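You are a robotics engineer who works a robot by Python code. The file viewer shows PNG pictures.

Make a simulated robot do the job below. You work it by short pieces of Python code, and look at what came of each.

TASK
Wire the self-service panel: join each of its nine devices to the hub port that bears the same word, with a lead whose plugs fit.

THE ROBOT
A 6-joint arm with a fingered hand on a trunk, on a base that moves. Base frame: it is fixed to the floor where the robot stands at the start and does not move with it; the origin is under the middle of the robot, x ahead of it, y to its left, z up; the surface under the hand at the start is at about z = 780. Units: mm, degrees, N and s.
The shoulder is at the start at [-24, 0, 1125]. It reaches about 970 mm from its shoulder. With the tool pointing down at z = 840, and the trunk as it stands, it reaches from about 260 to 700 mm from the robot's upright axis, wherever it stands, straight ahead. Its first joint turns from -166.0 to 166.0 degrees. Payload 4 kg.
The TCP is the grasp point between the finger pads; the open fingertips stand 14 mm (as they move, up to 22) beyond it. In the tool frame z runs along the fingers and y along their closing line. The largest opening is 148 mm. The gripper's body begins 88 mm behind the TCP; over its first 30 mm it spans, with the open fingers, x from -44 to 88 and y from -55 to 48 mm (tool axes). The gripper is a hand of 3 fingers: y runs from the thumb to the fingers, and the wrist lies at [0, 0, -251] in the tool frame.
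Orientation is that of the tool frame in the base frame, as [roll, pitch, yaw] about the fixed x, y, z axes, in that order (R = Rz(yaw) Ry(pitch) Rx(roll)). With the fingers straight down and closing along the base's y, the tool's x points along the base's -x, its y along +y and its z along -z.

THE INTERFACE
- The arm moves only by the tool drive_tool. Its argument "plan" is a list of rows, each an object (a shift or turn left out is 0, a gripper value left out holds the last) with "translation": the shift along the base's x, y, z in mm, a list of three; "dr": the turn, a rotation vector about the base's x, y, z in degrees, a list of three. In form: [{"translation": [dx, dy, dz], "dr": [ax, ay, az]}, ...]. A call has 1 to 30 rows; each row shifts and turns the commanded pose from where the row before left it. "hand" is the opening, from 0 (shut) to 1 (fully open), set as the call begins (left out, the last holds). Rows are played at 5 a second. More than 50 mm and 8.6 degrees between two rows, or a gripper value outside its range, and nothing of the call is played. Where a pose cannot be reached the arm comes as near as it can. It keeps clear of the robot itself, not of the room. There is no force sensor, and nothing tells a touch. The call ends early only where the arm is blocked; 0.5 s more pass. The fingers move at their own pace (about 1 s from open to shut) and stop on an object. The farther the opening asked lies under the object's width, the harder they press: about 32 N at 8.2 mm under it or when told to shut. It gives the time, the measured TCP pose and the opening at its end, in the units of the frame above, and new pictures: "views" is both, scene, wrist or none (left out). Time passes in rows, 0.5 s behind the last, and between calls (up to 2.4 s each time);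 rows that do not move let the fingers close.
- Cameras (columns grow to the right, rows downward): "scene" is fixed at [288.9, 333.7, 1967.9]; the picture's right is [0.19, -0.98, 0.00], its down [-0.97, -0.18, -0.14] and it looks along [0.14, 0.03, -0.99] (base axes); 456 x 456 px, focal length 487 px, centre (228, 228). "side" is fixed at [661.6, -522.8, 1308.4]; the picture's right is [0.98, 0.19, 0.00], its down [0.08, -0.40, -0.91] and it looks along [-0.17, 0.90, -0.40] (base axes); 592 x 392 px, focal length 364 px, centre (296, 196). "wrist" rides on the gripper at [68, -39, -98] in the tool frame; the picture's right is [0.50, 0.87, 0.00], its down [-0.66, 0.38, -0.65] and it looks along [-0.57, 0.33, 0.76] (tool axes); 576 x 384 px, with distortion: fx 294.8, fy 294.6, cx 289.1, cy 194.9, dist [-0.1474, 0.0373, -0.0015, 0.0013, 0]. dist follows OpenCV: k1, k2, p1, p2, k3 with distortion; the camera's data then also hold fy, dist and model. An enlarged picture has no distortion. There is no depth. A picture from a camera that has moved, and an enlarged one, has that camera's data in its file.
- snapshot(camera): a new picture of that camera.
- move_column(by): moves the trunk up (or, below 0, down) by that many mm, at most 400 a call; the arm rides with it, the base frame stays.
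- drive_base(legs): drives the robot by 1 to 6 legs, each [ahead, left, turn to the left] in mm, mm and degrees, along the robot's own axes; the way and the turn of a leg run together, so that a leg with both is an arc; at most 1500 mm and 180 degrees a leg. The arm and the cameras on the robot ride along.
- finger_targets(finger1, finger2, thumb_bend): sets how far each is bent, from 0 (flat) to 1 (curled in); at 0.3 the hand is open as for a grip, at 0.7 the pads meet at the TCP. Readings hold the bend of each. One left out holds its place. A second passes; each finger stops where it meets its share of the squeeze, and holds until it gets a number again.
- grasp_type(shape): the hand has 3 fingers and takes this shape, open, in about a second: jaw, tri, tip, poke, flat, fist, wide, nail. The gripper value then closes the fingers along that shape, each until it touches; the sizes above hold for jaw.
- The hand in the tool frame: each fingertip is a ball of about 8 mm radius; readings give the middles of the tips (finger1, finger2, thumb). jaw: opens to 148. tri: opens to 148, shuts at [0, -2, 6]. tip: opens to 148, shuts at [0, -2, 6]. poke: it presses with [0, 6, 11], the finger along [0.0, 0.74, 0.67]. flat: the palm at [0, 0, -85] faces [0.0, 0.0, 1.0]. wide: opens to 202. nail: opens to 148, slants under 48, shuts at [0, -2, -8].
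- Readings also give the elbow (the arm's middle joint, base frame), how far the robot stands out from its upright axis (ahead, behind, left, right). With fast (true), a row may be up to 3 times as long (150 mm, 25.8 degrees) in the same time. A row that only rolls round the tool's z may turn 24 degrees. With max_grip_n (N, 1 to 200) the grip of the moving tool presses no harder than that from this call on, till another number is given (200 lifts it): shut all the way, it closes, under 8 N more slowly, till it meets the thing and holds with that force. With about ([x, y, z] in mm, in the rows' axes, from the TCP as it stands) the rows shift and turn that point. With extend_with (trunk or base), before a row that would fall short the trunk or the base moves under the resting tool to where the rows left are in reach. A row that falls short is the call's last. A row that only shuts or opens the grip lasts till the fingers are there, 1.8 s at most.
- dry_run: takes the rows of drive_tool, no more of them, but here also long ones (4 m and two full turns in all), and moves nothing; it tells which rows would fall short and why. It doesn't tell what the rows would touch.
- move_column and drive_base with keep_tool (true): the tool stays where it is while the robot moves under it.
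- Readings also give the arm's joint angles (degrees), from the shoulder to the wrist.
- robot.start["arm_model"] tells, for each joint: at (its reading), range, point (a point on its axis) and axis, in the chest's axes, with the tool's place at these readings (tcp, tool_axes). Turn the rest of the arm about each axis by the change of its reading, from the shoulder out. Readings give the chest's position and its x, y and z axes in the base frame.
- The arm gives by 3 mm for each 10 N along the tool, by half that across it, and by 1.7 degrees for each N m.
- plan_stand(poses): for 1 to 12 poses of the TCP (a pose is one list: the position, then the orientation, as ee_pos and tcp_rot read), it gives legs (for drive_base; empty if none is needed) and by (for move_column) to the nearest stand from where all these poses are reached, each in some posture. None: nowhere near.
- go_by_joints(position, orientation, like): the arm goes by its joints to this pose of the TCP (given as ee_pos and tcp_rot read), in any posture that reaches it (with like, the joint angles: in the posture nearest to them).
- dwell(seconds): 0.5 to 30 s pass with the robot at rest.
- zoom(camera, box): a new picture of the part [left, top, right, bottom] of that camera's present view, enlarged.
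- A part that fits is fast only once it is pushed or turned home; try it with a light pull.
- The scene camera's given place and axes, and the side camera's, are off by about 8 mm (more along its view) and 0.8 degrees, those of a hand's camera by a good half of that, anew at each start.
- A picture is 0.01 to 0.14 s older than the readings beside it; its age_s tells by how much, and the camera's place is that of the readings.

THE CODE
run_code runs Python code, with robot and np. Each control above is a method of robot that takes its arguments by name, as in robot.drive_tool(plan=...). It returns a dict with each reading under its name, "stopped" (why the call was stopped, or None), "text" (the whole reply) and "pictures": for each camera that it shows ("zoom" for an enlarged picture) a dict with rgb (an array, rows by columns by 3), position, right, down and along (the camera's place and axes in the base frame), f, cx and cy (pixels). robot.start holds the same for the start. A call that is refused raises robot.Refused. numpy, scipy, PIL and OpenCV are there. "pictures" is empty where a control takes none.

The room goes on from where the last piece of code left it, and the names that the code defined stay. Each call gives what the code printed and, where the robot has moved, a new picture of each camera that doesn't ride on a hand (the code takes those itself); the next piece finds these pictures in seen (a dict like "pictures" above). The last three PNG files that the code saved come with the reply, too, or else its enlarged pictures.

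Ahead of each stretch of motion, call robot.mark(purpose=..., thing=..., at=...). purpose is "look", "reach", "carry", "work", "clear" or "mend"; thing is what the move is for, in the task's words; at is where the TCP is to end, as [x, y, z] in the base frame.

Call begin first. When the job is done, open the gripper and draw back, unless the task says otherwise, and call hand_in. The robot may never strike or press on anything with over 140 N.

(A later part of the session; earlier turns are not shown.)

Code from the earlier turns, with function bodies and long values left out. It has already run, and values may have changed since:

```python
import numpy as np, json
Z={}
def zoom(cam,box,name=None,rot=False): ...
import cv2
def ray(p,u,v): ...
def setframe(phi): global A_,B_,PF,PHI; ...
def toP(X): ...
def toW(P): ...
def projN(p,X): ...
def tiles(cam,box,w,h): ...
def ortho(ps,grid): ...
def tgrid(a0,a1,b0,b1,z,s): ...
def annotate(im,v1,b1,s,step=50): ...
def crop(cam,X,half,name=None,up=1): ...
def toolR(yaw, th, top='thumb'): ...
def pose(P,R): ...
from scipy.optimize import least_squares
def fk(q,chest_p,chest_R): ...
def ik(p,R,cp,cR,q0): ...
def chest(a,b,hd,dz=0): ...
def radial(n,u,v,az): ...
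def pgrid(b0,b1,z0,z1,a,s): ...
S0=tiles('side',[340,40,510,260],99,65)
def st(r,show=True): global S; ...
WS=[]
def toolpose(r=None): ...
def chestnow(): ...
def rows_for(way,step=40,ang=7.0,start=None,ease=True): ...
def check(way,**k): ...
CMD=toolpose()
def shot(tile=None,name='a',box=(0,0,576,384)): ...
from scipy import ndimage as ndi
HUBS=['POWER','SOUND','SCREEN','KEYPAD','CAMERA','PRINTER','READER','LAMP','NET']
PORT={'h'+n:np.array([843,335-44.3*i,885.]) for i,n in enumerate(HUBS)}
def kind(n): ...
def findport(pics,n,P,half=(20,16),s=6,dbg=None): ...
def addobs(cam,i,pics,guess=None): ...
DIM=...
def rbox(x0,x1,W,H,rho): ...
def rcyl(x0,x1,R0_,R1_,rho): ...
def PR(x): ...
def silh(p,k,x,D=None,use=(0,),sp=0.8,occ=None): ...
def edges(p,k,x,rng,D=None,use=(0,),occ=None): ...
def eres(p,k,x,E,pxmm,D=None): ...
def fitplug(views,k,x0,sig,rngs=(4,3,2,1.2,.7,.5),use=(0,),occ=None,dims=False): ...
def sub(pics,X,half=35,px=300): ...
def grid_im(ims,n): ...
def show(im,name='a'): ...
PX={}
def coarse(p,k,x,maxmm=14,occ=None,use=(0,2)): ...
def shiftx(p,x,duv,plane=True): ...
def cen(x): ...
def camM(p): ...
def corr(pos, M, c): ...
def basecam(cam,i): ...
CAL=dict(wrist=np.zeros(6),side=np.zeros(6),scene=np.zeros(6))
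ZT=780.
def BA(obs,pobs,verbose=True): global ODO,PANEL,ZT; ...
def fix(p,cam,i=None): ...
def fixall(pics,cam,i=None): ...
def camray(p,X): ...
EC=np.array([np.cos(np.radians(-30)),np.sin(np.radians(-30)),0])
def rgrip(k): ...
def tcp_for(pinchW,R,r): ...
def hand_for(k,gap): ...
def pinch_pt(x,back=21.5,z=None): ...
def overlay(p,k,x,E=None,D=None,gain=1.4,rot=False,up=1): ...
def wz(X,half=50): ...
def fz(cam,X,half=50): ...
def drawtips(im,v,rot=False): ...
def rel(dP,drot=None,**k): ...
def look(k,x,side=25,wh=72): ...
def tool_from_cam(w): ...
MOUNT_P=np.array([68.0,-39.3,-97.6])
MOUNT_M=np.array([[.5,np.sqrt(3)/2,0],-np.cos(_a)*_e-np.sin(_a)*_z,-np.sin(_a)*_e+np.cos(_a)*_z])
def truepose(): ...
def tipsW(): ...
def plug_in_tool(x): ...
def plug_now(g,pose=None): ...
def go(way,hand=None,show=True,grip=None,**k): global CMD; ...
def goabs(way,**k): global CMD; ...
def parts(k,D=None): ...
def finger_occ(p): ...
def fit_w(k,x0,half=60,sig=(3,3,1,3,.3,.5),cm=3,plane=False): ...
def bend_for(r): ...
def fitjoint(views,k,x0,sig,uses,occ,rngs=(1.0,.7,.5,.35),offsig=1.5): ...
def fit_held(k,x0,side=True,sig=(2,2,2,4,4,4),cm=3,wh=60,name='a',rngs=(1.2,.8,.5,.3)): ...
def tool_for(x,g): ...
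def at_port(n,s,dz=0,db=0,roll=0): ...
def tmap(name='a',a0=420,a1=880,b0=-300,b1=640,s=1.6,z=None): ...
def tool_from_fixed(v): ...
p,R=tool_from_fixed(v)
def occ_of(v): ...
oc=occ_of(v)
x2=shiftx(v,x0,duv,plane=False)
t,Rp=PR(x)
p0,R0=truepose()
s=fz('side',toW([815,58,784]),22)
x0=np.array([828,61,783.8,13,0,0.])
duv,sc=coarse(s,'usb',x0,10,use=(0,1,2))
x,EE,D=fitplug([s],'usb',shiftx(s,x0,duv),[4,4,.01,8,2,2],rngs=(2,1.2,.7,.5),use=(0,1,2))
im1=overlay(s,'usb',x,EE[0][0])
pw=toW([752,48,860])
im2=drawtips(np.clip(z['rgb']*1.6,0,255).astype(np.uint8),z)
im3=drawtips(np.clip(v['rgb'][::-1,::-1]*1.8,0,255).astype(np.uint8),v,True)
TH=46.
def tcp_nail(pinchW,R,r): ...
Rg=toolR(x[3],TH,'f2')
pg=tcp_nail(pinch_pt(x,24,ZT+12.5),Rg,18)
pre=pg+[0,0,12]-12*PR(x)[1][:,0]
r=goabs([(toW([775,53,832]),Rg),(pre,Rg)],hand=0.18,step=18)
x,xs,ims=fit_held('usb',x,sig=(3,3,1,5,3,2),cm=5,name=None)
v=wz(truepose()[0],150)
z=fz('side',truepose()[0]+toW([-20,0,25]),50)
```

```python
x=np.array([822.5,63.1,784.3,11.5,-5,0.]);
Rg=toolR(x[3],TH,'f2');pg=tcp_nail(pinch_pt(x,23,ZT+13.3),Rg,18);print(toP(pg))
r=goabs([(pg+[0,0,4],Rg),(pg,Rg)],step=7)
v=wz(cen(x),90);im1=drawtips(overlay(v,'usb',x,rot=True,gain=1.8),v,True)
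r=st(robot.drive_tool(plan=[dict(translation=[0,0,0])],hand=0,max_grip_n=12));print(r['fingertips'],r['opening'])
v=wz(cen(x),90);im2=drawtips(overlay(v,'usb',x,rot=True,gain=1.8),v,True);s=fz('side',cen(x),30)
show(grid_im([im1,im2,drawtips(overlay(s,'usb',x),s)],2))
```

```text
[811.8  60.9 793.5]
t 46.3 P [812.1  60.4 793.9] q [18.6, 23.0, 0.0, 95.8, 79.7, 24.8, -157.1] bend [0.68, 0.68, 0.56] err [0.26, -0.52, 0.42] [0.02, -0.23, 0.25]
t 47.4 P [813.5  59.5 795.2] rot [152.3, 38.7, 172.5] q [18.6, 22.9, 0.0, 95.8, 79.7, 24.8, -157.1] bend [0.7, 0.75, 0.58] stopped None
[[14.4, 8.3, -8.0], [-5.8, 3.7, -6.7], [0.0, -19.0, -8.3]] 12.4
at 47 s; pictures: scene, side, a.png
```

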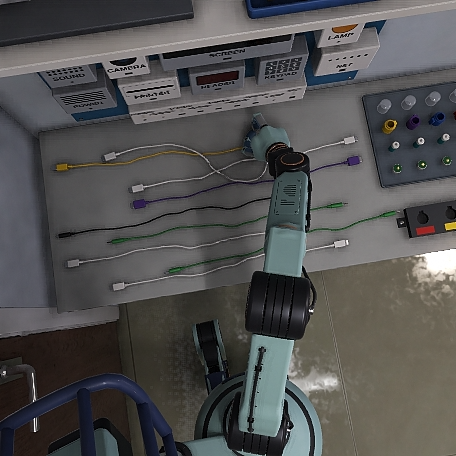

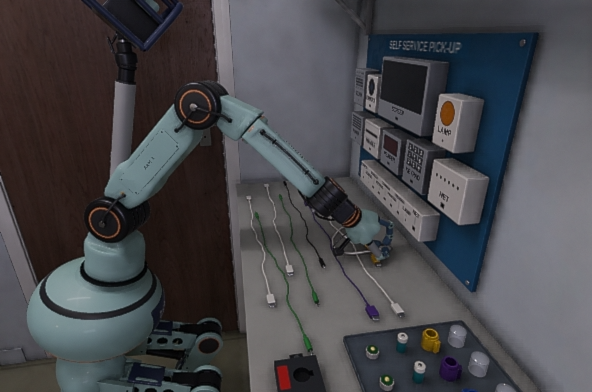

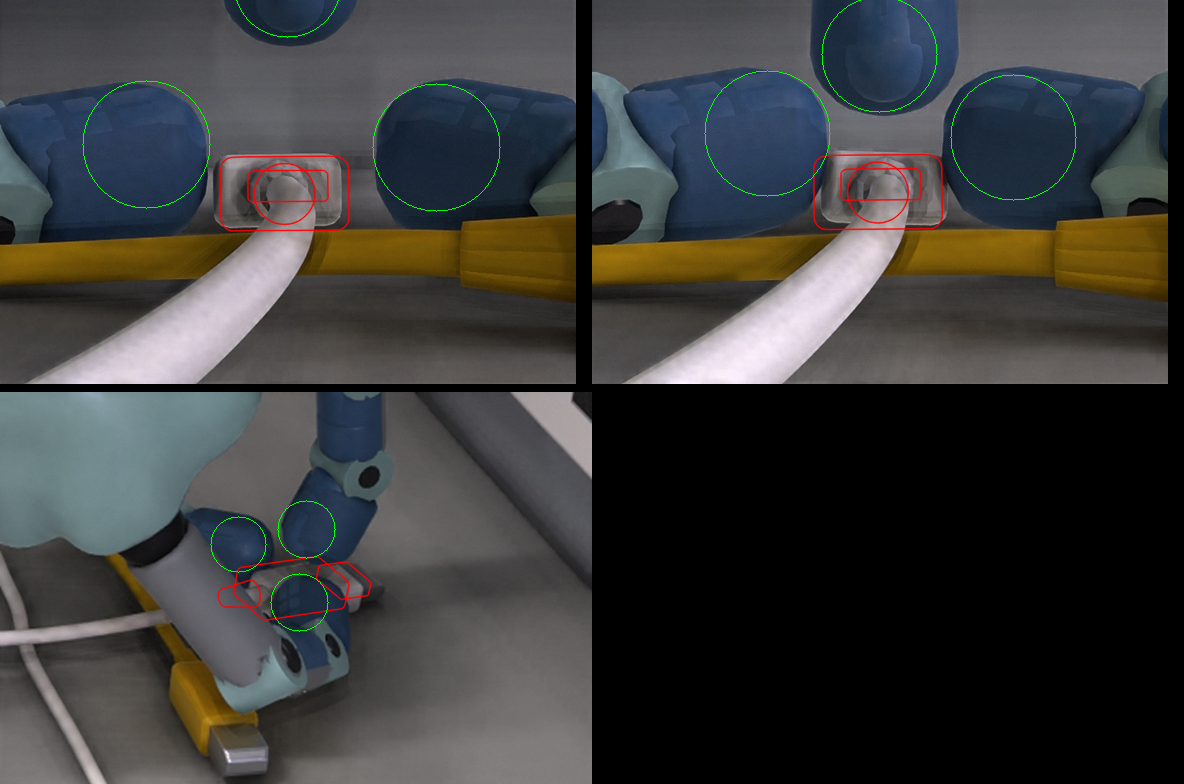

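```python
x=np.array([826.5,63.8,784.3,11.5,-5,0.]);G=plug_in_tool(x)
robot.mark(purpose='carry',thing='white USB lead, right plug',at=[float(a) for a in CMD[0]+toW([-12,0,16])])
r=rel([-12,-2,16],step=7);print(r['fingertips'],r['opening'])
x1=plug_now(G);v,s=look('usb',x1,side=25,wh=80)
```

```text
t 48.5 P [800.1  57.9 809.5] q [19.3, 20.2, 0.0, 97.8, 78.1, 25.6, -155.7] bend [0.71, 0.78, 0.59] err [0.27, -1.04, 0.01] [0.09, -0.4, 0.29]
[[12.2, 10.5, -7.3], [-1.8, 1.1, -12.2], [0.8, -15.7, -7.8]] 10.2
at 49 s; pictures: scene, side, a.png
```

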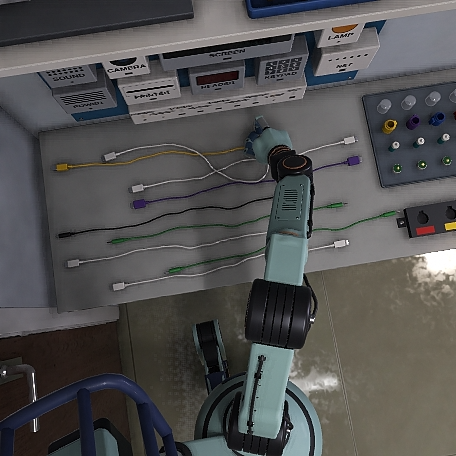

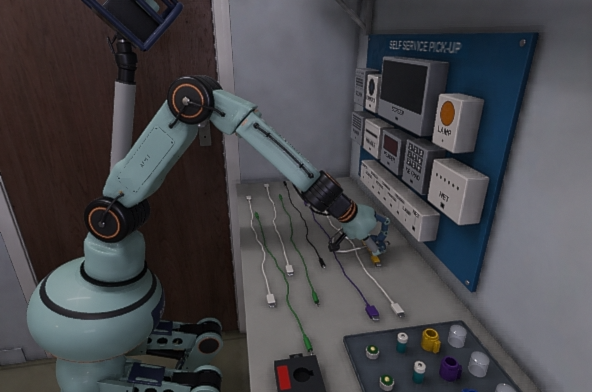

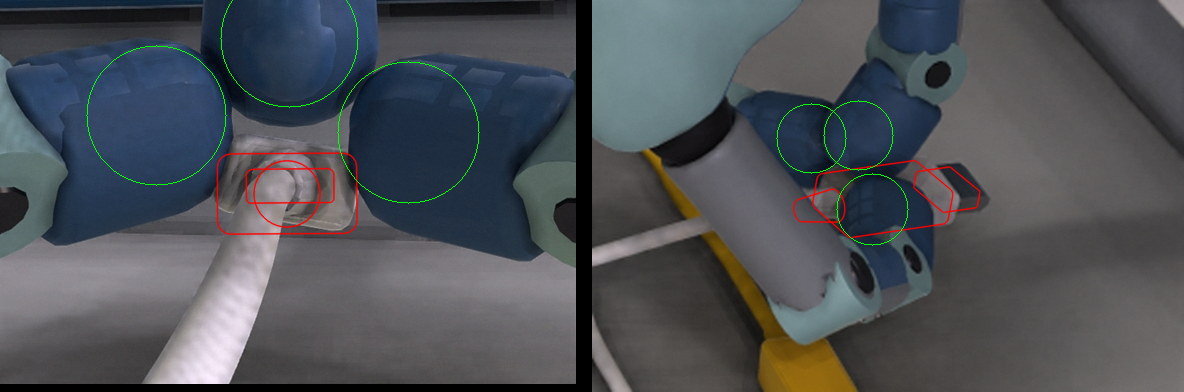

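```python
x0=x1+np.array([2,-2,0.5,-6,-5,9]);xh,xs,ims=fit_held('usb',x0,sig=(3,2,2,6,6,4),name=None,rngs=(1.5,1,.7,.5,.3));print(xh,xs)
c=fz('scene',cen(xh),19);ims.append(overlay(c,'usb',xs));z=fz('side',truepose()[0]+toW([0,0,25]),35);Z['n2']=z;ims.append(overlay(z,'usb',xs))
show(grid_im(ims,2));print(toP(tipsW()))
```

```text
[815.9  60.1 799.6   8.3  -7.6   9.5] [816.4  60.4 800.3   8.3  -7.6   9.5]
[[788.2  70.9 810.7]
 [792.8  56.4 819.4]
 [791.5  42.6 808.7]]
at 49 s; pictures: a.png
```

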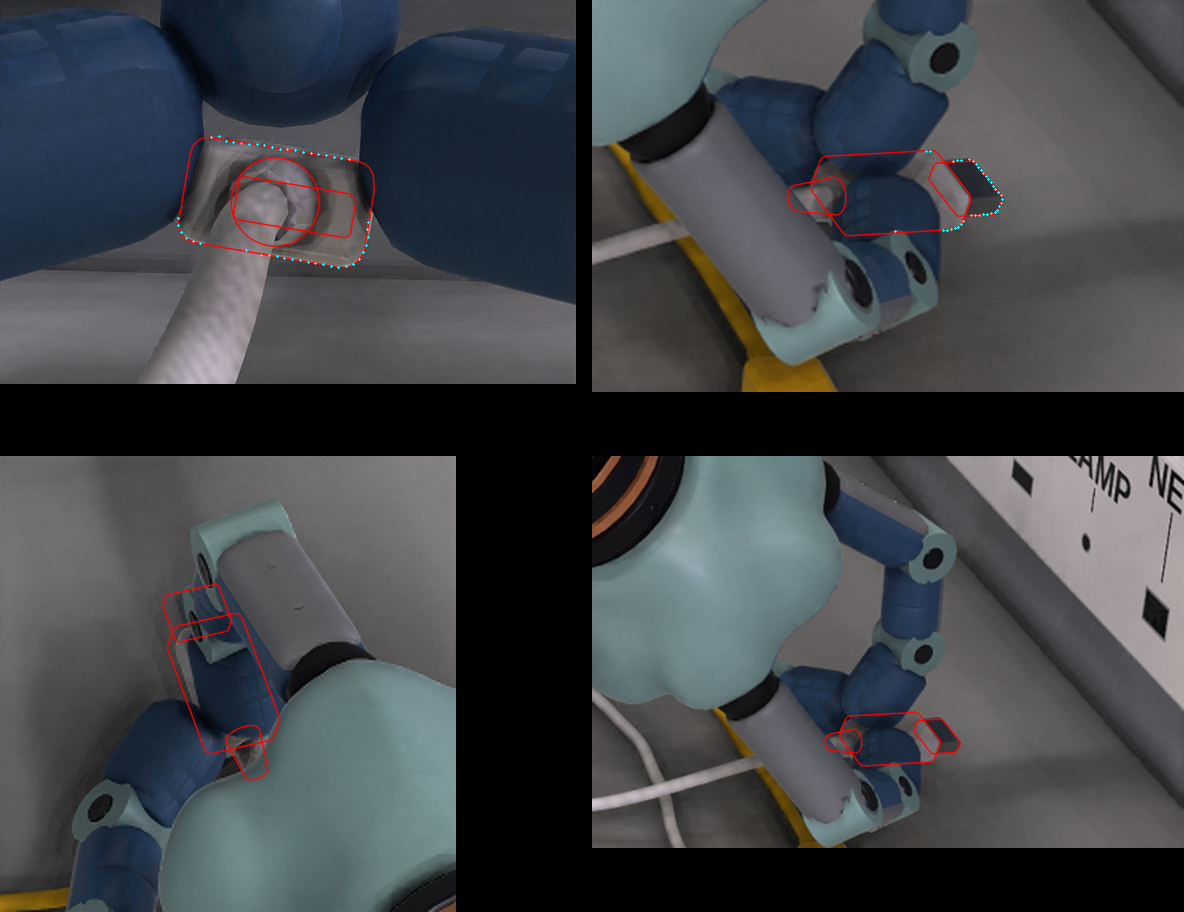

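```python
G=plug_in_tool(xh)
way=[tool_for([808,75,840,5,-5,6],G),tool_for(at_port('hPRINTER',20,-2),G)]
print(check(way,step=25,ang=4))
robot.mark(purpose='carry',thing='white USB lead to hub port PRINTER',at=[float(a) for a in way[-1][0]])
r=goabs(way,step=25,ang=4);print(r['fingertips'])
x1=plug_now(G);v,s=look('usb',x1,side=30)
d=shot(None,'c')
```

```text
[[  18.6   18.2   99.5   78.9   23.6 -156.     0.   796.9   62.1  820.2  616.9   30.6  992.3]
 [  17.3   15.2  101.8   81.2   20.7 -157.7    0.   792.9   69.4  838.9  607.6   46.1 1006.6]
 [  15.4   12.6  103.7   84.4   16.9 -160.     0.   791.    77.9  856.5  600.2   64.2 1019.1]
 [  12.8   10.2  105.3   90.1   12.1 -164.8    0.   790.7   88.8  873.1  594.5   86.7 1029.7]
 [   9.7    8.4  106.    98.4    7.  -172.     1.3  792.2  102.   888.9  591.2  111.4 1038.9]
 [   8.4    7.8  105.8   98.8    4.8 -172.     3.5  793.3  107.8  894.8  590.5  121.7 1042.1]]
t 50.9 P [793.3 107.7 895.7] q [8.4, 7.9, 0.0, 105.7, 100.9, 4.7, -173.7] bend [0.7, 0.79, 0.59] err [-0.04, -0.1, 0.89] [0.32, 0.42, -0.23]
[[14.9, 9.2, -6.7], [-0.2, 0.3, -13.1], [0.8, -15.7, -7.8]]
at 51 s; pictures: scene, side, a.png, c.png
```

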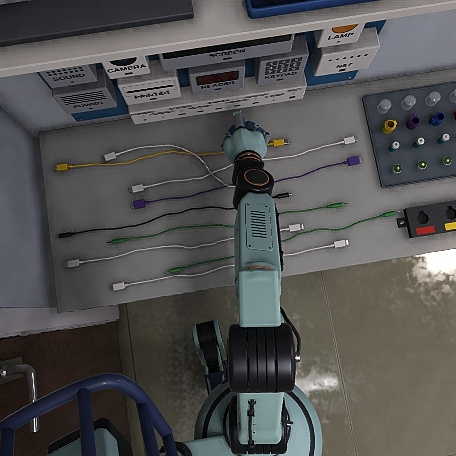

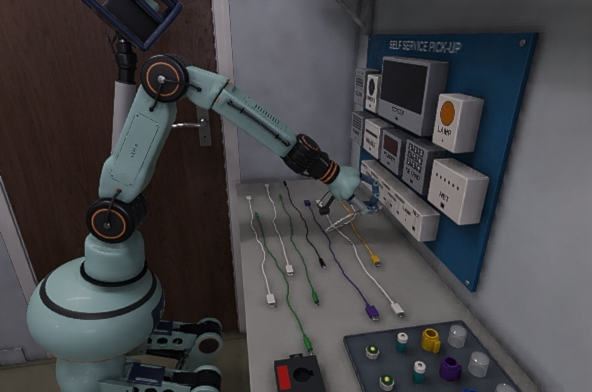

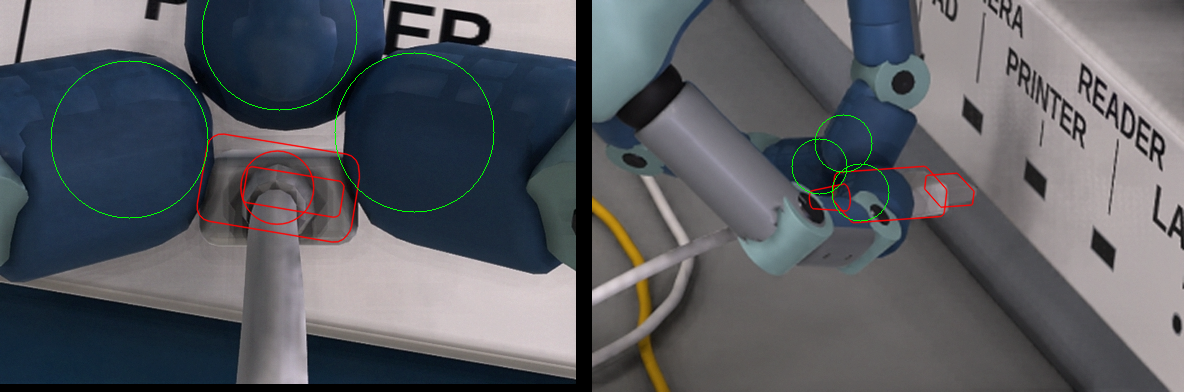

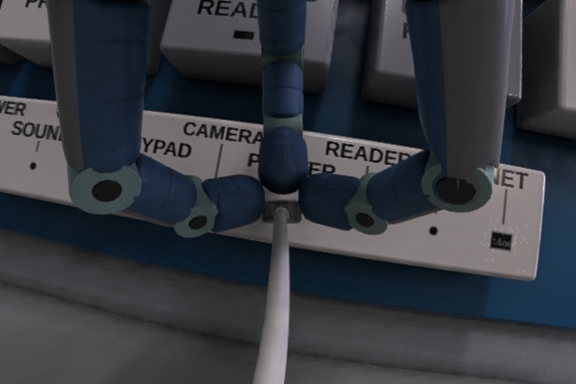

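```python
x0=x1+np.array([0,0,-0.7,0,0,-9.5]);xh,xs,ims=fit_held('usb',x0,sig=(3,2,2,5,5,3),name=None,rngs=(1.2,.8,.5,.3));print(xh,xs)
s=fz('side',cen(xh),16);ims.append(np.clip(s['rgb']*1.7,0,255).astype(np.uint8));c=fz('scene',cen(xh)+toW([15,0,0]),19);ims.append(overlay(c,'usb',xs))
show(grid_im(ims,2))
pics=fixall(tiles('wrist',[0,100,576,260],96,64),'wrist')
for n in HUBS:
    b=findport(pics,'h'+n,PORT['h'+n],half=(12,9))
    if b: print(n,toP(b[1])-PORT['h'+n])
im=ortho(pics,pgrid(-70,370,860,1020,PORT['hNET'][0],3));show(np.clip(im*1.5,0,255).astype(np.uint8),'b')
```

```text
[809.8 106.2 888.8  -0.2   4.2  -9.2] [810.  105.7 888.1  -0.2   4.2  -9.2]
SOUND [0.  3.  0.2]
READER [-0.  -1.1  0.4]
LAMP [0.  1.  0.1]
NET [0.  0.7 0.1]
at 51 s; pictures: a.png, b.png
```

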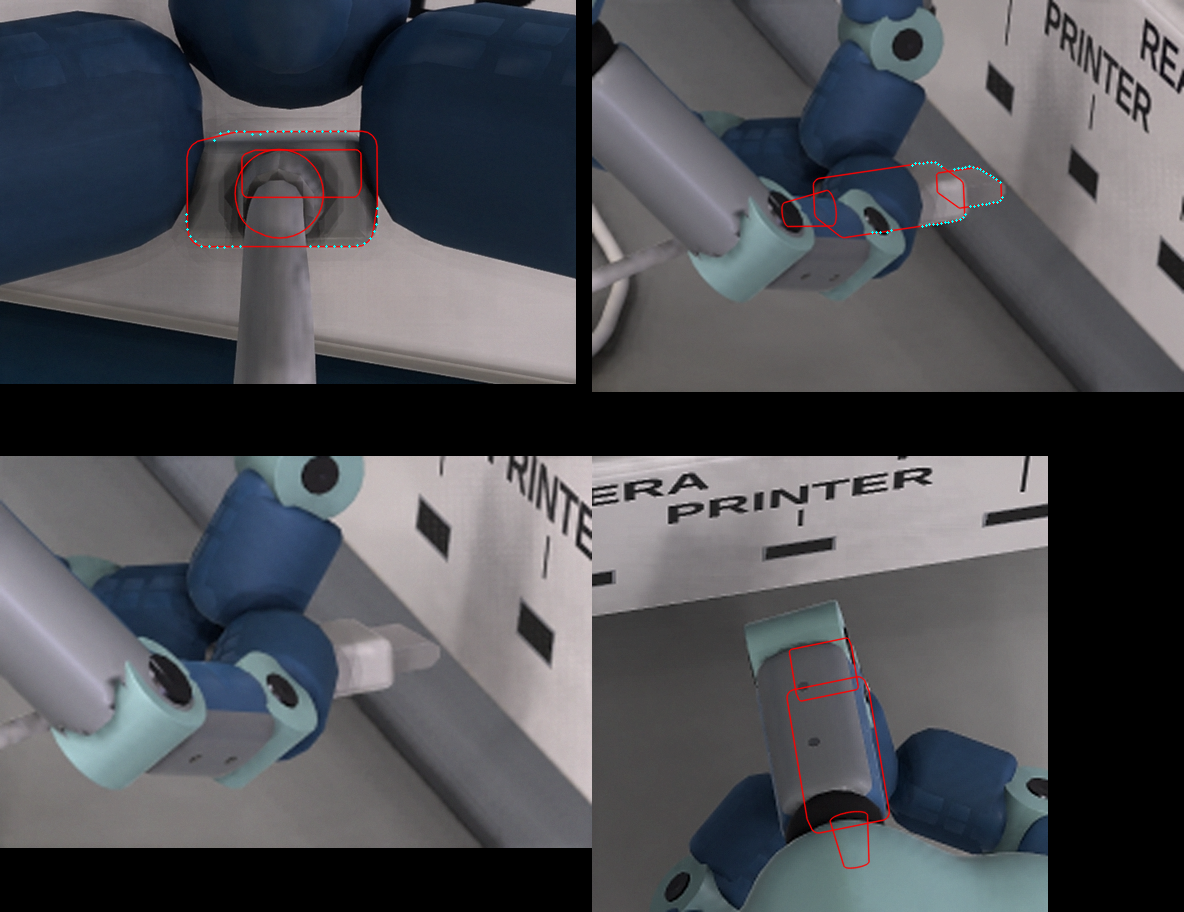

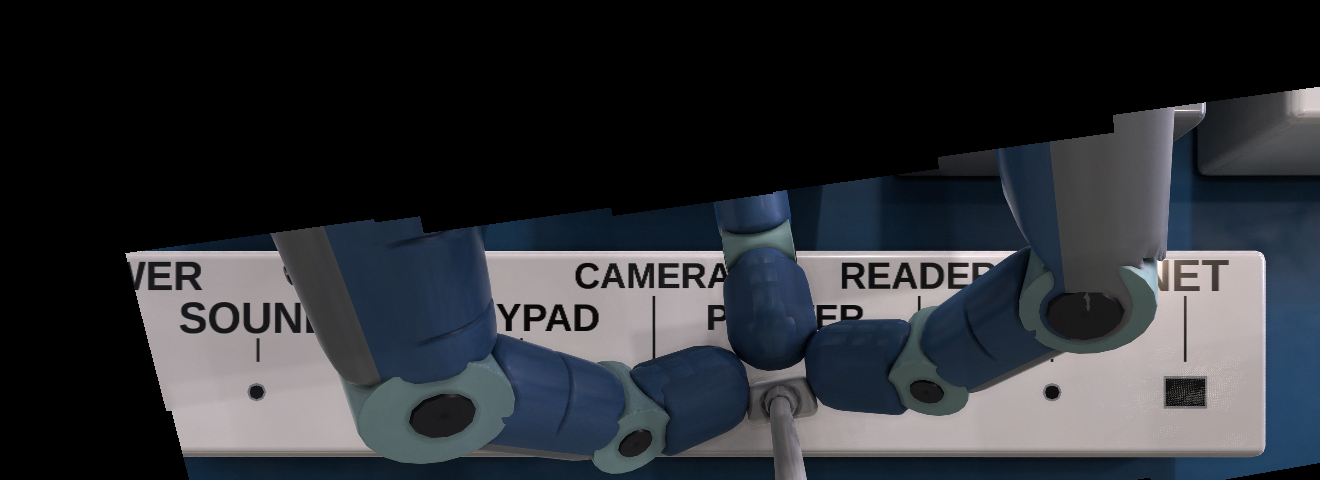

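```python
AF=float(PORT['hCAMERA'][0]);MS=4
MG=pgrid(-190,500,865,1215,AF,MS)
def handmask(im):
    c=cv2.GaussianBlur(im.astype(np.float32),(0,0),2)
    return ((c[...,2]-c[...,0])>0.2*c[...,2]+3)|((c[...,1]-c[...,0])>0.12*c[...,1]+3)|(im.sum(2)==0)
def face_grid(g):
    P=toP(g);P[...,0]=AF-np.radians(PANEL[1])*(P[...,1]-150.4);return toW(P)
MG=face_grid(MG)
CAL_save=CAL['wrist'].copy()
# reference views, each first tied to the port table
def tie(pics):
    ob=[]
    for n,P in PORT.items():
        b=findport(pics,n,P,half=(12,10))
        if b and np.linalg.norm(toP(b[1])-P)<3.5: ob.append((camray(pics[0],b[1]),toW(P)))
    pos,M=pics[0]['position'],camM(pics[0])
    def f(c):
        p,m=corr(pos,M,c);r=[]
        for q,X in ob: v=m@(X-p);r+=list((v[:2]/v[2]-q)*v[2]/.1)
        return np.r_[r,c/[2,2,2,.2,.2,.2]]
    s=least_squares(f,np.zeros(6),loss='soft_l1');p,m=corr(pos,M,s.x);print(len(ob),np.round(s.x,2).tolist(),round(float(np.abs(s.fun[:-6]).mean()*.1),3))
    return [{**q,'position':p,'right':m[0],'down':m[1],'along':m[2]} for q in pics]
REFV=[tie(fixall(WS[3]['pics'],'wrist',3)),tie(fixall(WS[0]['pics'],'wrist',0)),tie(fixall(S0,'side'))]
REF=[ortho(v,MG) for v in REFV]
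def px(b,z): return (500-b)*MS,(1215-z)*MS
# label boxes (b left, b right, z low, z high) and the view that shows each best
show(np.vstack([annotate(cv2.resize(np.clip(r*1.6,0,255).astype(np.uint8),None,fx=.5,fy=.5,interpolation=cv2.INTER_AREA),1215,500,2) for r in REF]),'a')
print({k:np.round(v,1).tolist() for k,v in PORT.items()})
```

```text
12 [-0.48, 0.05, 0.03, 0.01, -0.01, -0.01] 0.03
16 [-0.29, 0.17, -0.01, 0.01, -0.02, 0.01] 0.027
16 [0.09, 0.25, -0.06, 0.01, -0.01, 0.0] 0.015
{'hPOWER': [839.6, 326.6, 889.2], 'hSOUND': [839.5, 282.5, 889.2], 'hSCREEN': [839.4, 238.5, 889.2], 'hKEYPAD': [839.3, 194.5, 889.2], 'hCAMERA': [839.1, 150.4, 889.2], 'hPRINTER': [839.0, 106.4, 889.2], 'hREADER': [838.9, 62.4, 889.2], 'hLAMP': [838.8, 18.3, 889.2], 'hNET': [838.7, -25.7, 889.2], 'POWER': [839.9, 425.7, 994.3], 'PRINTER': [839.5, 290.5, 994.3], 'READER': [839.1, 150.4, 994.3], 'KEYPAD': [838.8, 15.4, 994.3], 'NET': [838.4, -121.7, 994.3], 'SOUND': [839.9, 425.6, 1119.3], 'CAMERA': [839.6, 318.5, 1119.3], 'SCREEN': [839.1, 130.5, 1119.3], 'LAMP': [838.5, -84.7, 1119.3]}
at 51 s; pictures: none, as the robot has not moved
```

```python
FACES=[(352,-50,875,937),(475,375,985,1072),(345,236,985,1072),(202,98,985,1072),(56,-26,985,1082),(-68,-176,985,1072),(465,385,1110,1210),(353,284,1110,1210),(248,12,1110,1160),(-50,-120,1110,1205)]
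CELL=14
def gray(im): return cv2.GaussianBlur(np.log(im.astype(np.float32).mean(2)+15),(0,0),0.9)
RG=[gray(r) for r in REF];RM=[ndi.binary_dilation(ndi.binary_opening(handmask(r),iterations=2),iterations=4) for r in REF]
# shot 3 and shot 0: blank out where fingers (grey shells too) cover the faces
def blank(i,b1,b0,z0,z1):
    u0,v0=px(b1,z1);u1,v1=px(b0,z0);RM[i][max(0,int(v0)):int(v1),max(0,int(u0)):int(u1)]=True
blank(0,500,338,865,1215);blank(0,500,305,1060,1215);blank(0,-15,-190,865,1215);blank(0,30,-190,1060,1215);blank(0,190,135,1035,1215);blank(0,500,-190,1160,1215)
blank(1,270,195,955,1215);blank(1,-35,-190,960,1215);blank(1,30,-190,1120,1215);blank(1,500,-190,1185,1215)
CELLS=[]
for b1,b0,z0,z1 in FACES:
    for b in np.arange(b1,b0+CELL-1e-6,-CELL/2):
        for z_ in np.arange(z0+CELL,z1+1e-6,CELL/2):
            u,v=[int(round(t)) for t in px(b,z_)];sl=np.s_[v:v+CELL*MS,u:u+CELL*MS]
            for i in range(3):
                if RM[i][sl].any(): continue
                t=RG[i][sl];gy,gx=np.gradient(t);ev=np.linalg.eigvalsh([[np.mean(gx*gx),np.mean(gx*gy)],[np.mean(gx*gy),np.mean(gy*gy)]])
                if ev[0]>4e-4: CELLS.append((u,v,i))
                break
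print(len(CELLS),np.bincount([c[2] for c in CELLS]))
def register(pics,centre,rad=(175,90),srch=4,verbose=True,rs=.08):
    cs=[c for c in CELLS if abs(500-(c[0]+CELL*MS/2)/MS-centre[1])<rad[0] and abs(1215-(c[1]+CELL*MS/2)/MS-centre[2])<rad[1]]
    m=srch*MS;n=CELL*MS
    u0=max(0,min(c[0] for c in cs)-m);u1=max(c[0] for c in cs)+n+m;v0=max(0,min(c[1] for c in cs)-m);v1=max(c[1] for c in cs)+n+m
    im=ortho(pics,MG[v0:v1,u0:u1]);g=gray(im);ob=[]
    for u,v,i in cs:
        a,b=u-u0-m,v-v0-m
        if a<0 or b<0: continue
        w=g[b:b+n+2*m,a:a+n+2*m]
        if w.shape!=(n+2*m,n+2*m): continue
        c=cv2.matchTemplate(w,RG[i][v:v+n,u:u+n],cv2.TM_CCOEFF_NORMED);iy,ix=np.unravel_index(c.argmax(),c.shape)
        if c.max()<.93 or ix in(0,2*m) or iy in(0,2*m): continue
        dx=.5*(c[iy,ix-1]-c[iy,ix+1])/(c[iy,ix-1]-2*c[iy,ix]+c[iy,ix+1]);dy=.5*(c[iy-1,ix]-c[iy+1,ix])/(c[iy-1,ix]-2*c[iy,ix]+c[iy+1,ix])
        X=MG[v+n//2,u+n//2];Xa=X-B_*(ix+dx-m)/MS-np.array([0,0,(iy+dy-m)/MS]);ob.append((camray(pics[0],Xa),X))
    pos,M=pics[0]['position'],camM(pics[0])
    if len(ob)<3: print('register: too few',len(ob));return pos,M,0
    q=np.array([o[0] for o in ob]);X=np.array([o[1] for o in ob])
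    def f(c):
        p,mm=corr(pos,M,c);v=(X-p)@mm.T;r=((v[:,:2]/v[:,2:]-q)*v[:,2:]).ravel()/.12
        return np.r_[np.sign(r)*1.5*np.sqrt(np.log1p((r/1.5)**2)),c/[1.5,1.5,1.5,rs,rs,rs]]
    v=(X-pos)@M.T;d0=np.median((v[:,:2]/v[:,2:]-q)*v[:,2:],0)
    s=least_squares(f,np.r_[d0,0,0,0,0]);p,mm=corr(pos,M,s.x);r=np.abs(s.fun[:-6])
    if verbose: print('register',len(ob),'shift',np.round(toP(p-pos),2).tolist(),'rot',np.round(s.x[3:],2).tolist(),'res',round(float(np.median(r)*.12),3),'out',int((r>2.2).sum()))
    return p,mm,len(ob)
def wtiles(): return fixall(tiles('wrist',[0,0,576,300],144,96),'wrist')
import time;t0=time.time();pics=wtiles();print(time.time()-t0)
p,mm,nn=register(pics,PORT['hPRINTER'],rad=(190,140));print(time.time()-t0)
im=np.clip(REF[2]*1.5,0,255).astype(np.uint8)
for u,v,i in CELLS: cv2.circle(im,(u+28,v+28),5,[(255,0,0),(0,255,0),(255,255,0)][i],-1)
show(cv2.resize(im,None,fx=.4,fy=.4,interpolation=cv2.INTER_AREA),'b')
```

```text
797 [428 262 107]
28.523977279663086
register 78 shift [1.1, -1.33, 0.1] rot [0.05, -0.04, -0.01] res 0.04 out 0
31.232085943222046
at 51 s; pictures: b.png
```

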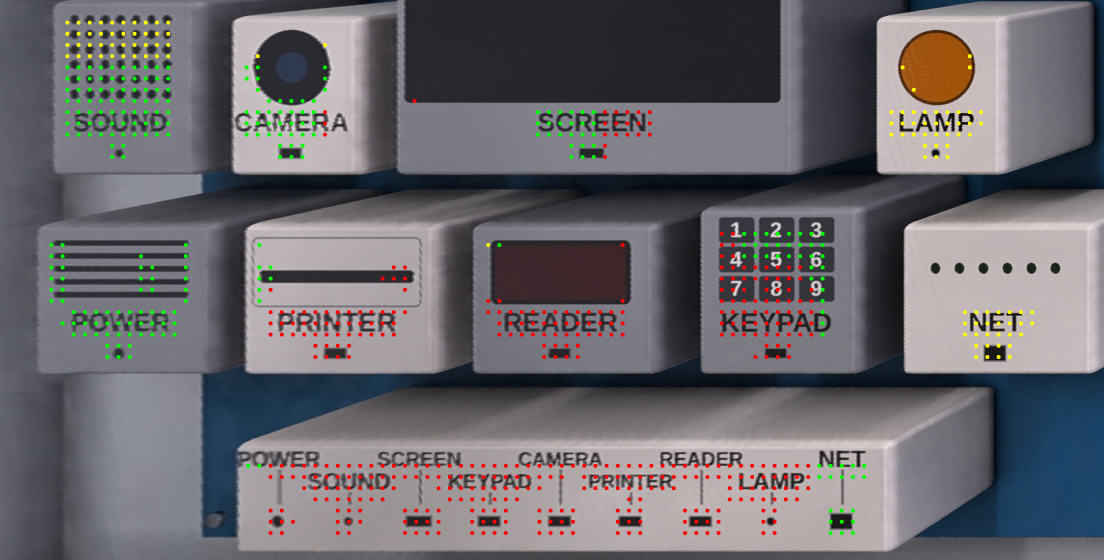

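```python
CAL['side']=CAL['side']+np.array([0.09,0.25,-0.06,0.01,-0.01,0])
def setpose(v,pos,M): return {**{k:a for k,a in v.items() if k!='sm'},'position':pos,'right':M[0],'down':M[1],'along':M[2]}
def occ_of(v,dil=0.6):
    c=cv2.GaussianBlur(np.asarray(v['rgb']).astype(np.float32),(0,0),1.5)
    m=((c[...,2]-c[...,0])>0.25*c[...,2]+2)&((c[...,1]-c[...,0])>0.10*c[...,1]+1)&(c[...,2]>=c[...,1])
    m|=((c[...,1]-c[...,0])>0.15*c[...,1]+3)&((c[...,2]-c[...,0])>0.12*c[...,2]+3)
    pm=v['f']/np.linalg.norm(CMD[0]-v['position']);m=ndi.binary_dilation(ndi.binary_opening(m),iterations=max(2,int(dil*pm)));H,W=m.shape
    return lambda u:(not(0<=u[0]<W-1 and 0<=u[1]<H-1)) or m[int(round(u[1])),int(round(u[0]))]
finger_occ=occ_of
def measure(n,g,side=True,sig=(2,2,2,4,4,3),name='a',cm=2.5,uses=((0,),(0,1)),dx=None):
    k=kind(n);pics=fixall([zoom('wrist',b) for b in([10,70,298,262],[278,70,566,262],[144,192,432,384])],'wrist')
    pos,M,nn=register(pics,PORT[n],rad=(190,150))
    tp=tool_from_fixed(setpose(pics[0],pos,M));x0=plug_now(g,tp)
    if dx is not None: x0=x0+dx
    v=setpose(wz(cen(x0),54),pos,M);oc=occ_of(v);duv,sc=coarse(v,k,x0,cm,use=(0,2),occ=oc);x2=shiftx(v,x0,duv,plane=False)
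    views=[v];occ=[oc]
    if side: s=fz('side',cen(x0)+toW([14,0,0]),20);views.append(s);occ.append(occ_of(s))
    x,xs,EE=fitjoint(views,k,x2,sig,uses,occ,rngs=(1.3,1,.7,.5,.3),offsig=.15)
    ims=[overlay(v,k,x,EE[0][0],rot=True,gain=1.7)]+([overlay(s,k,xs,EE[1][0])] if side else [])
    if name: show(grid_im(ims,2),name)
    t,Rp=PR(x);g2=(tp[1].T@(t-tp[0]),tp[1].T@Rp);tip=toP(t+DIM[k]['tl']*Rp[:,0])
    print('plug',x,'tip-port',np.round(tip-PORT[n],2).tolist(),'edges',[len(e[0]) for e in EE],'side off',np.round((xs-x)[:3],2).tolist())
    global LAST
    LAST=dict(x=x,g=g2,tp=tp,v=v,s=s if side else None,ims=ims);return x,g2,tp
def fitjoint(views,k,x0,sig,uses,occ,rngs=(1.0,.7,.5,.35),offsig=1.5):
    x0=np.array(x0,float);y=np.r_[x0,np.zeros(3)];sig=np.array(sig,float)
    xv=lambda y,i:y[:6]+(np.r_[y[6:],0,0,0] if i else 0)
    if len(views)>1:
        duv,sc=coarse(views[1],k,x0,3,use=uses[1],occ=occ[1]);y[6:]=(shiftx(views[1],x0,duv,plane=False)-x0)[:3]
    for j,rng in enumerate(rngs):
        EE=[edges(p,k,xv(y,i),rng*(1 if i==0 else 1.3),None,uses[i],occ[i]) for i,p in enumerate(views)]
        def f(y):
            fs=max(.08,rng*.15);r=np.concatenate([eres(p,k,xv(y,i),E,pm)*(1.5 if i==0 else 1) for i,(p,(E,pm)) in enumerate(zip(views,EE))])
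            r=np.sign(r)*fs*np.sqrt(np.log1p((r/fs)**2))/0.3
            return np.r_[r,(y[:6]-x0)/sig,y[6:]/max(offsig,.8*rng if j<2 else 0)]
        y=least_squares(f,y).x
    return y[:6],xv(y,1),EE
G=plug_in_tool(xh)
t0=time.time();x,G,tp=measure('hPRINTER',G);print(time.time()-t0)
```

```text
register 79 shift [1.09, -1.22, 0.18] rot [0.07, -0.05, -0.02] res 0.044 out 0
plug [809.7 104.8 888.4   0.1   2.9  -9.4] tip-port [-20.85, -1.62, -0.42] edges [44, 49] side off [-0.01, 0.0, 0.0]
12.984354734420776
at 51 s; pictures: a.png
```

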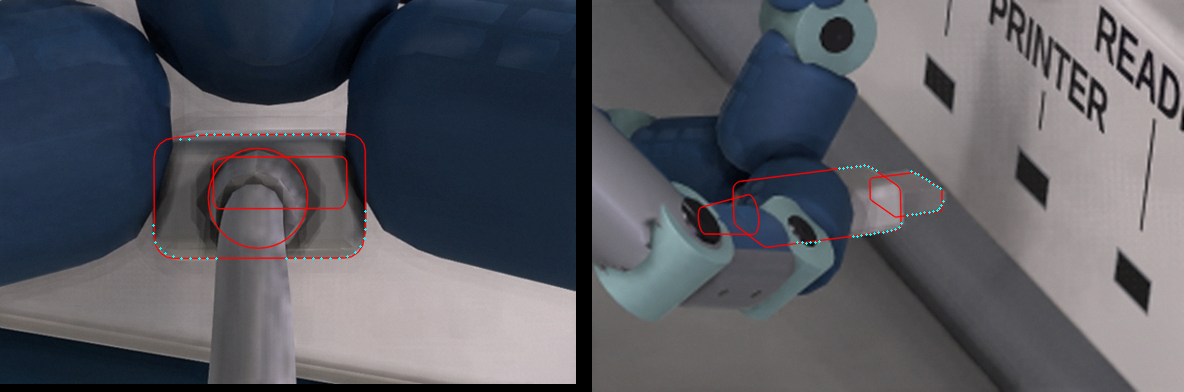

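```python
def step_to(xt,g,tp,**k):
    global CMD
    CMD=tp;return go([tool_for(xt,g)],**k)
x=LAST['x']+np.array([0,-.4,.35,-.8,.8,0]);t,Rp=PR(x);G=(tp[1].T@(t-tp[0]),tp[1].T@Rp)
robot.mark(purpose='carry',thing='white USB lead to hub port PRINTER',at=[float(a) for a in tool_for(at_port('hPRINTER',3),G)[0]])
r=step_to(at_port('hPRINTER',3),G,tp,step=8,ang=3.5);print(r['fingertips'])
x,G,tp=measure('hPRINTER',G)
```

```text
t 52.5 P [812.7 109.2 897.3] q [11.3, 11.1, 0.0, 98.4, 62.5, 15.0, -129.6] bend [0.7, 0.79, 0.59] err [-0.03, 2.3, -0.13] [-0.22, -0.49, -0.06]
[[14.9, 9.2, -6.7], [-0.2, 0.3, -13.1], [0.8, -15.7, -7.8]]
register 79 shift [-0.59, -1.67, 0.15] rot [0.02, -0.08, -0.03] res 0.05 out 0
plug [827.1 107.2 889.8   0.5   2.2  -1.6] tip-port [-3.46, 0.84, 0.89] edges [43, 42] side off [0.0, -0.0, -0.0]
at 53 s; pictures: scene, side, a.png
```

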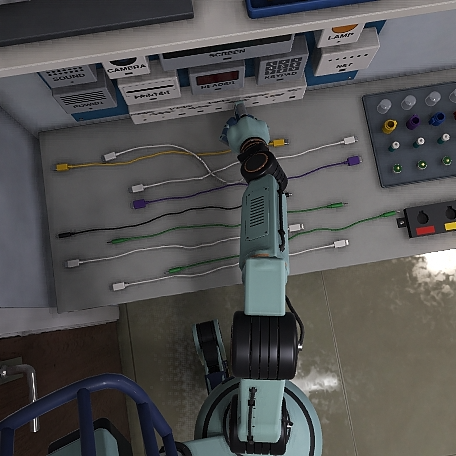

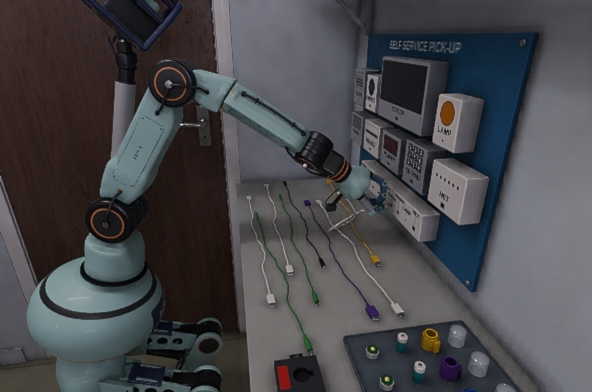

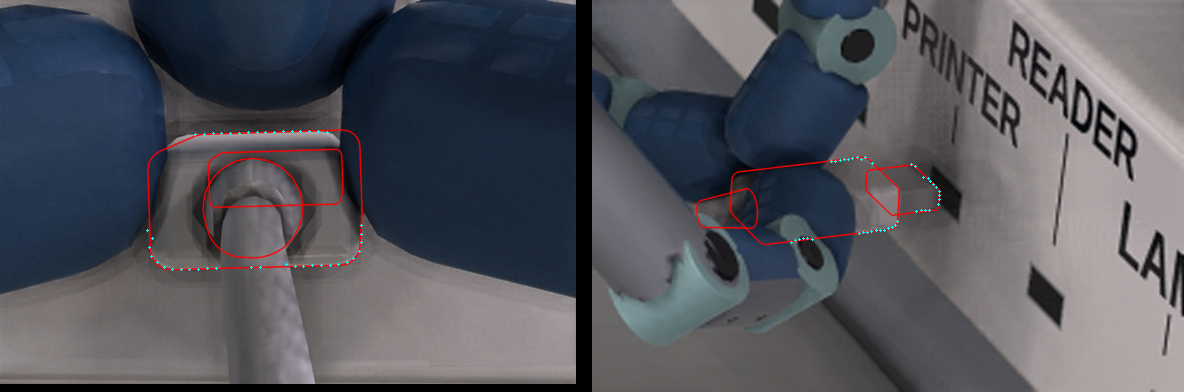

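```python
v,s=LAST['v'],LAST['s'];s2=fz('side',toW([830,107,889]),12)
hy=np.degrees(np.arctan2(toP(tp[1][:,2])[1],toP(tp[1][:,2])[0]));print('hand yaw',hy)
x0=LAST['x']+np.array([0.5,1.4,0,3,0,0]);ims=[]
xw,EE,D=fitplug([v],'usb',x0,[2,2,2,4,4,3],rngs=(.7,.5,.3,.2),occ=[occ_of(v,.25)]);print('wrist only',xw)
ims.append(overlay(v,'usb',xw,EE[0][0],rot=True,gain=2.2,up=1.5))
ims.append(overlay(s2,'usb',xw,None,gain=2,up=1.5));ims.append(np.clip(cv2.resize(v['rgb'][::-1,::-1],None,fx=1.5,fy=1.5)*2.4,0,255).astype(np.uint8));ims.append(np.clip(cv2.resize(s2['rgb'],None,fx=1.5,fy=1.5)*2.,0,255).astype(np.uint8))
show(grid_im(ims,2))
```

```text
hand yaw 3.931280045076196
wrist only [827.3 108.8 889.7   4.3   2.1  -1.4]
at 53 s; pictures: a.png
```

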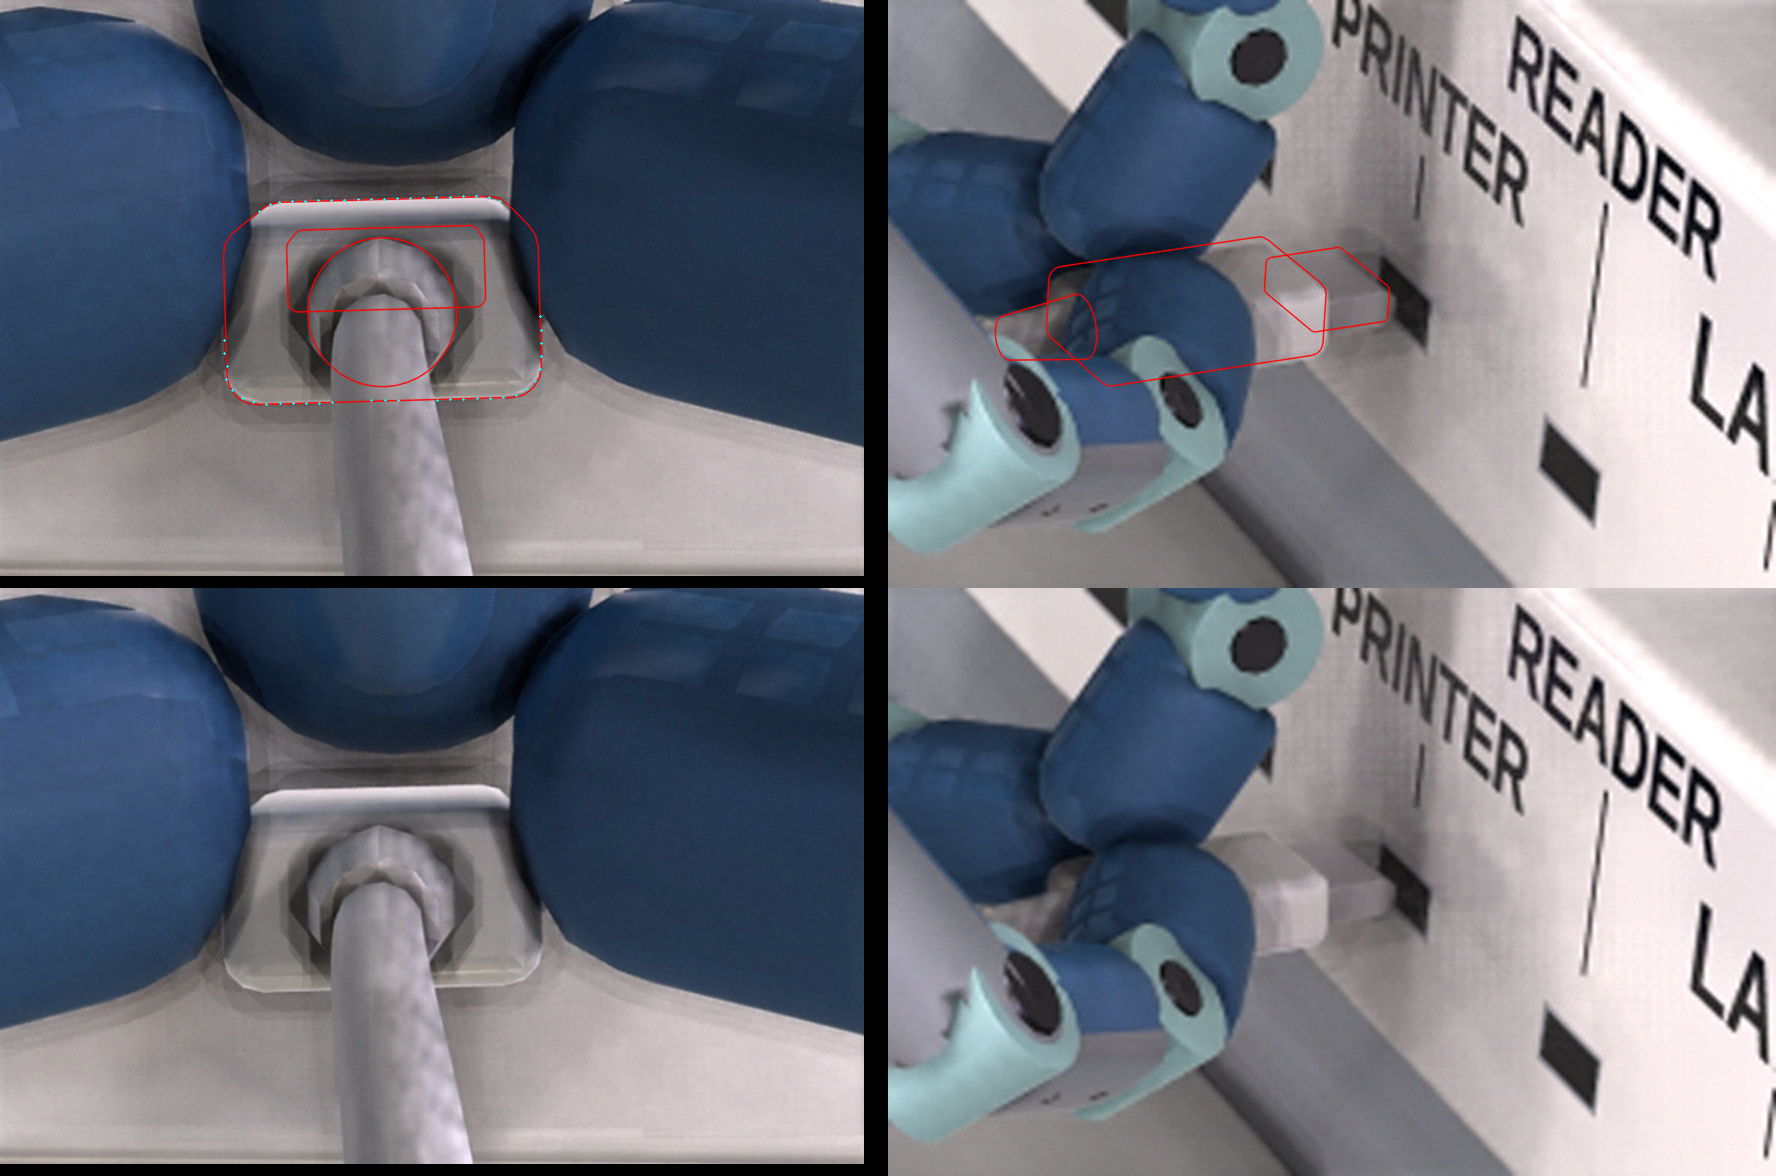

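```python
def setg(x,tp): t,Rp=PR(x);return (tp[1].T@(t-tp[0]),tp[1].T@Rp)
def regcam(n):
    pics=fixall([zoom('wrist',b) for b in([10,70,298,262],[278,70,566,262],[144,192,432,384])],'wrist')
    pos,M,nn=register(pics,PORT[n],rad=(190,150));return pos,M,tool_from_fixed(setpose(pics[0],pos,M))
def measure(n,g,side=True,sig=(2,2,2,3,3,3),name='a',cm=2.,dx=None,rngs=(.9,.6,.4,.25)):
    global LAST
    k=kind(n);pos,M,tp=regcam(n);x0=plug_now(g,tp)
    if dx is not None: x0=x0+dx
    v=setpose(wz(cen(x0),54),pos,M);oc=occ_of(v,.25);duv,sc=coarse(v,k,x0,cm,use=(0,2),occ=oc);x2=shiftx(v,x0,duv,plane=False)
    x,EE,D=fitplug([v],k,x2,sig,rngs=rngs,occ=[oc]);ims=[overlay(v,k,x,EE[0][0],rot=True,gain=2)];s=None
    if side:
        s=fz('side',cen(x)+toW([14,0,0]),16);os_=occ_of(s);xs,E2,D=fitplug([s],k,x,[1,1,1,.01,.01,.01],rngs=(1.3,.9,.6),use=(0,1),occ=[os_])
        ims.append(overlay(s,k,x,E2[0][0],gain=1.8));print('   side wants',np.round((xs-x)[:3],2).tolist(),len(E2[0][0]))
    if name: show(grid_im(ims,2),name)
    t,Rp=PR(x);tip=toP(t+DIM[k]['tl']*Rp[:,0])
    print('plug',x,'tip-port',np.round(tip-PORT[n],2).tolist(),'edges',len(EE[0][0]))
    LAST=dict(x=x,g=setg(x,tp),tp=tp,v=v,s=s,ims=ims);return x,LAST['g'],tp
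G=setg(xw+np.array([0.2,-.3,-.3,0,0,0]),tp)
r=step_to(at_port('hPRINTER',1),G,tp,step=3,ang=2.5);print(r['fingertips'])
x,G,tp=measure('hPRINTER',G)
```

```text
t 53.6 P [813.9 107.6 897.7] q [10.1, 11.4, 0.0, 96.5, 44.2, 14.1, -107.2] bend [0.7, 0.79, 0.59] err [-0.48, 1.37, -0.07] [0.23, -0.06, 0.38]
[[14.9, 9.2, -6.7], [-0.2, 0.3, -13.1], [0.8, -15.7, -7.8]]
register 65 shift [0.75, -1.2, 0.01] rot [0.01, -0.12, -0.13] res 0.059 out 0
   side wants [0.31, -0.38, -0.36] 58
plug [829.4 106.7 889.6   1.    0.4   2.7] tip-port [-1.17, 0.48, 0.47] edges 48
at 54 s; pictures: scene, side, a.png
```

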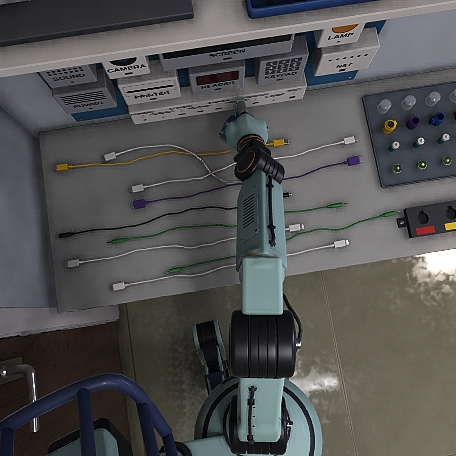

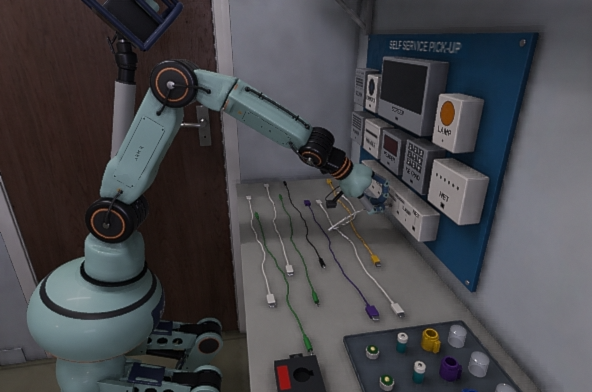

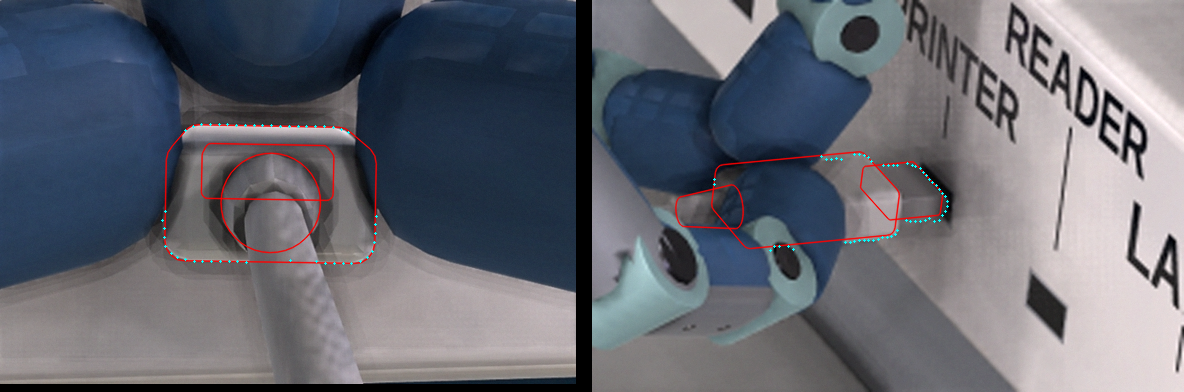

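```python
G=setg(x+np.array([.15,-.2,-.2,0,0,0]),tp)
robot.mark(purpose='work',thing='white USB plug into hub port PRINTER',at=[float(a) for a in tool_for(at_port('hPRINTER',-8.5),G)[0]])
CMD=tp;r=go([tool_for(at_port('hPRINTER',-0.5),G),tool_for(at_port('hPRINTER',-6),G)],step=2.5,ang=2.5);print(r['fingertips'])
x,G2,tp=measure('hPRINTER',G,cm=3);print('moved in hand',G2[0]-G[0],toP(tp[0]-CMD[0]))
```

```text
t 55.0 P [820.9 108.1 897.8] q [8.4, 12.1, 0.0, 95.0, 26.7, 12.7, -90.4] bend [0.71, 0.81, 0.59] err [-0.86, 1.45, 0.2] [0.13, 0.08, 0.04]
[[13.4, 8.0, -8.5], [3.0, -2.2, -16.2], [0.6, -16.4, -7.4]]
register 60 shift [-0.53, -1.2, 0.23] rot [0.0, -0.02, -0.01] res 0.06 out 0
   side wants [1.01, -0.5, -0.03] 62
plug [835.4 106.6 889.2   0.1   1.1   1.9] tip-port [4.87, 0.19, 0.12] edges 55
moved in hand [ 0.1 -0.1  0.5] [-1.4  0.2  0.4]
at 55 s; pictures: scene, side, a.png
```

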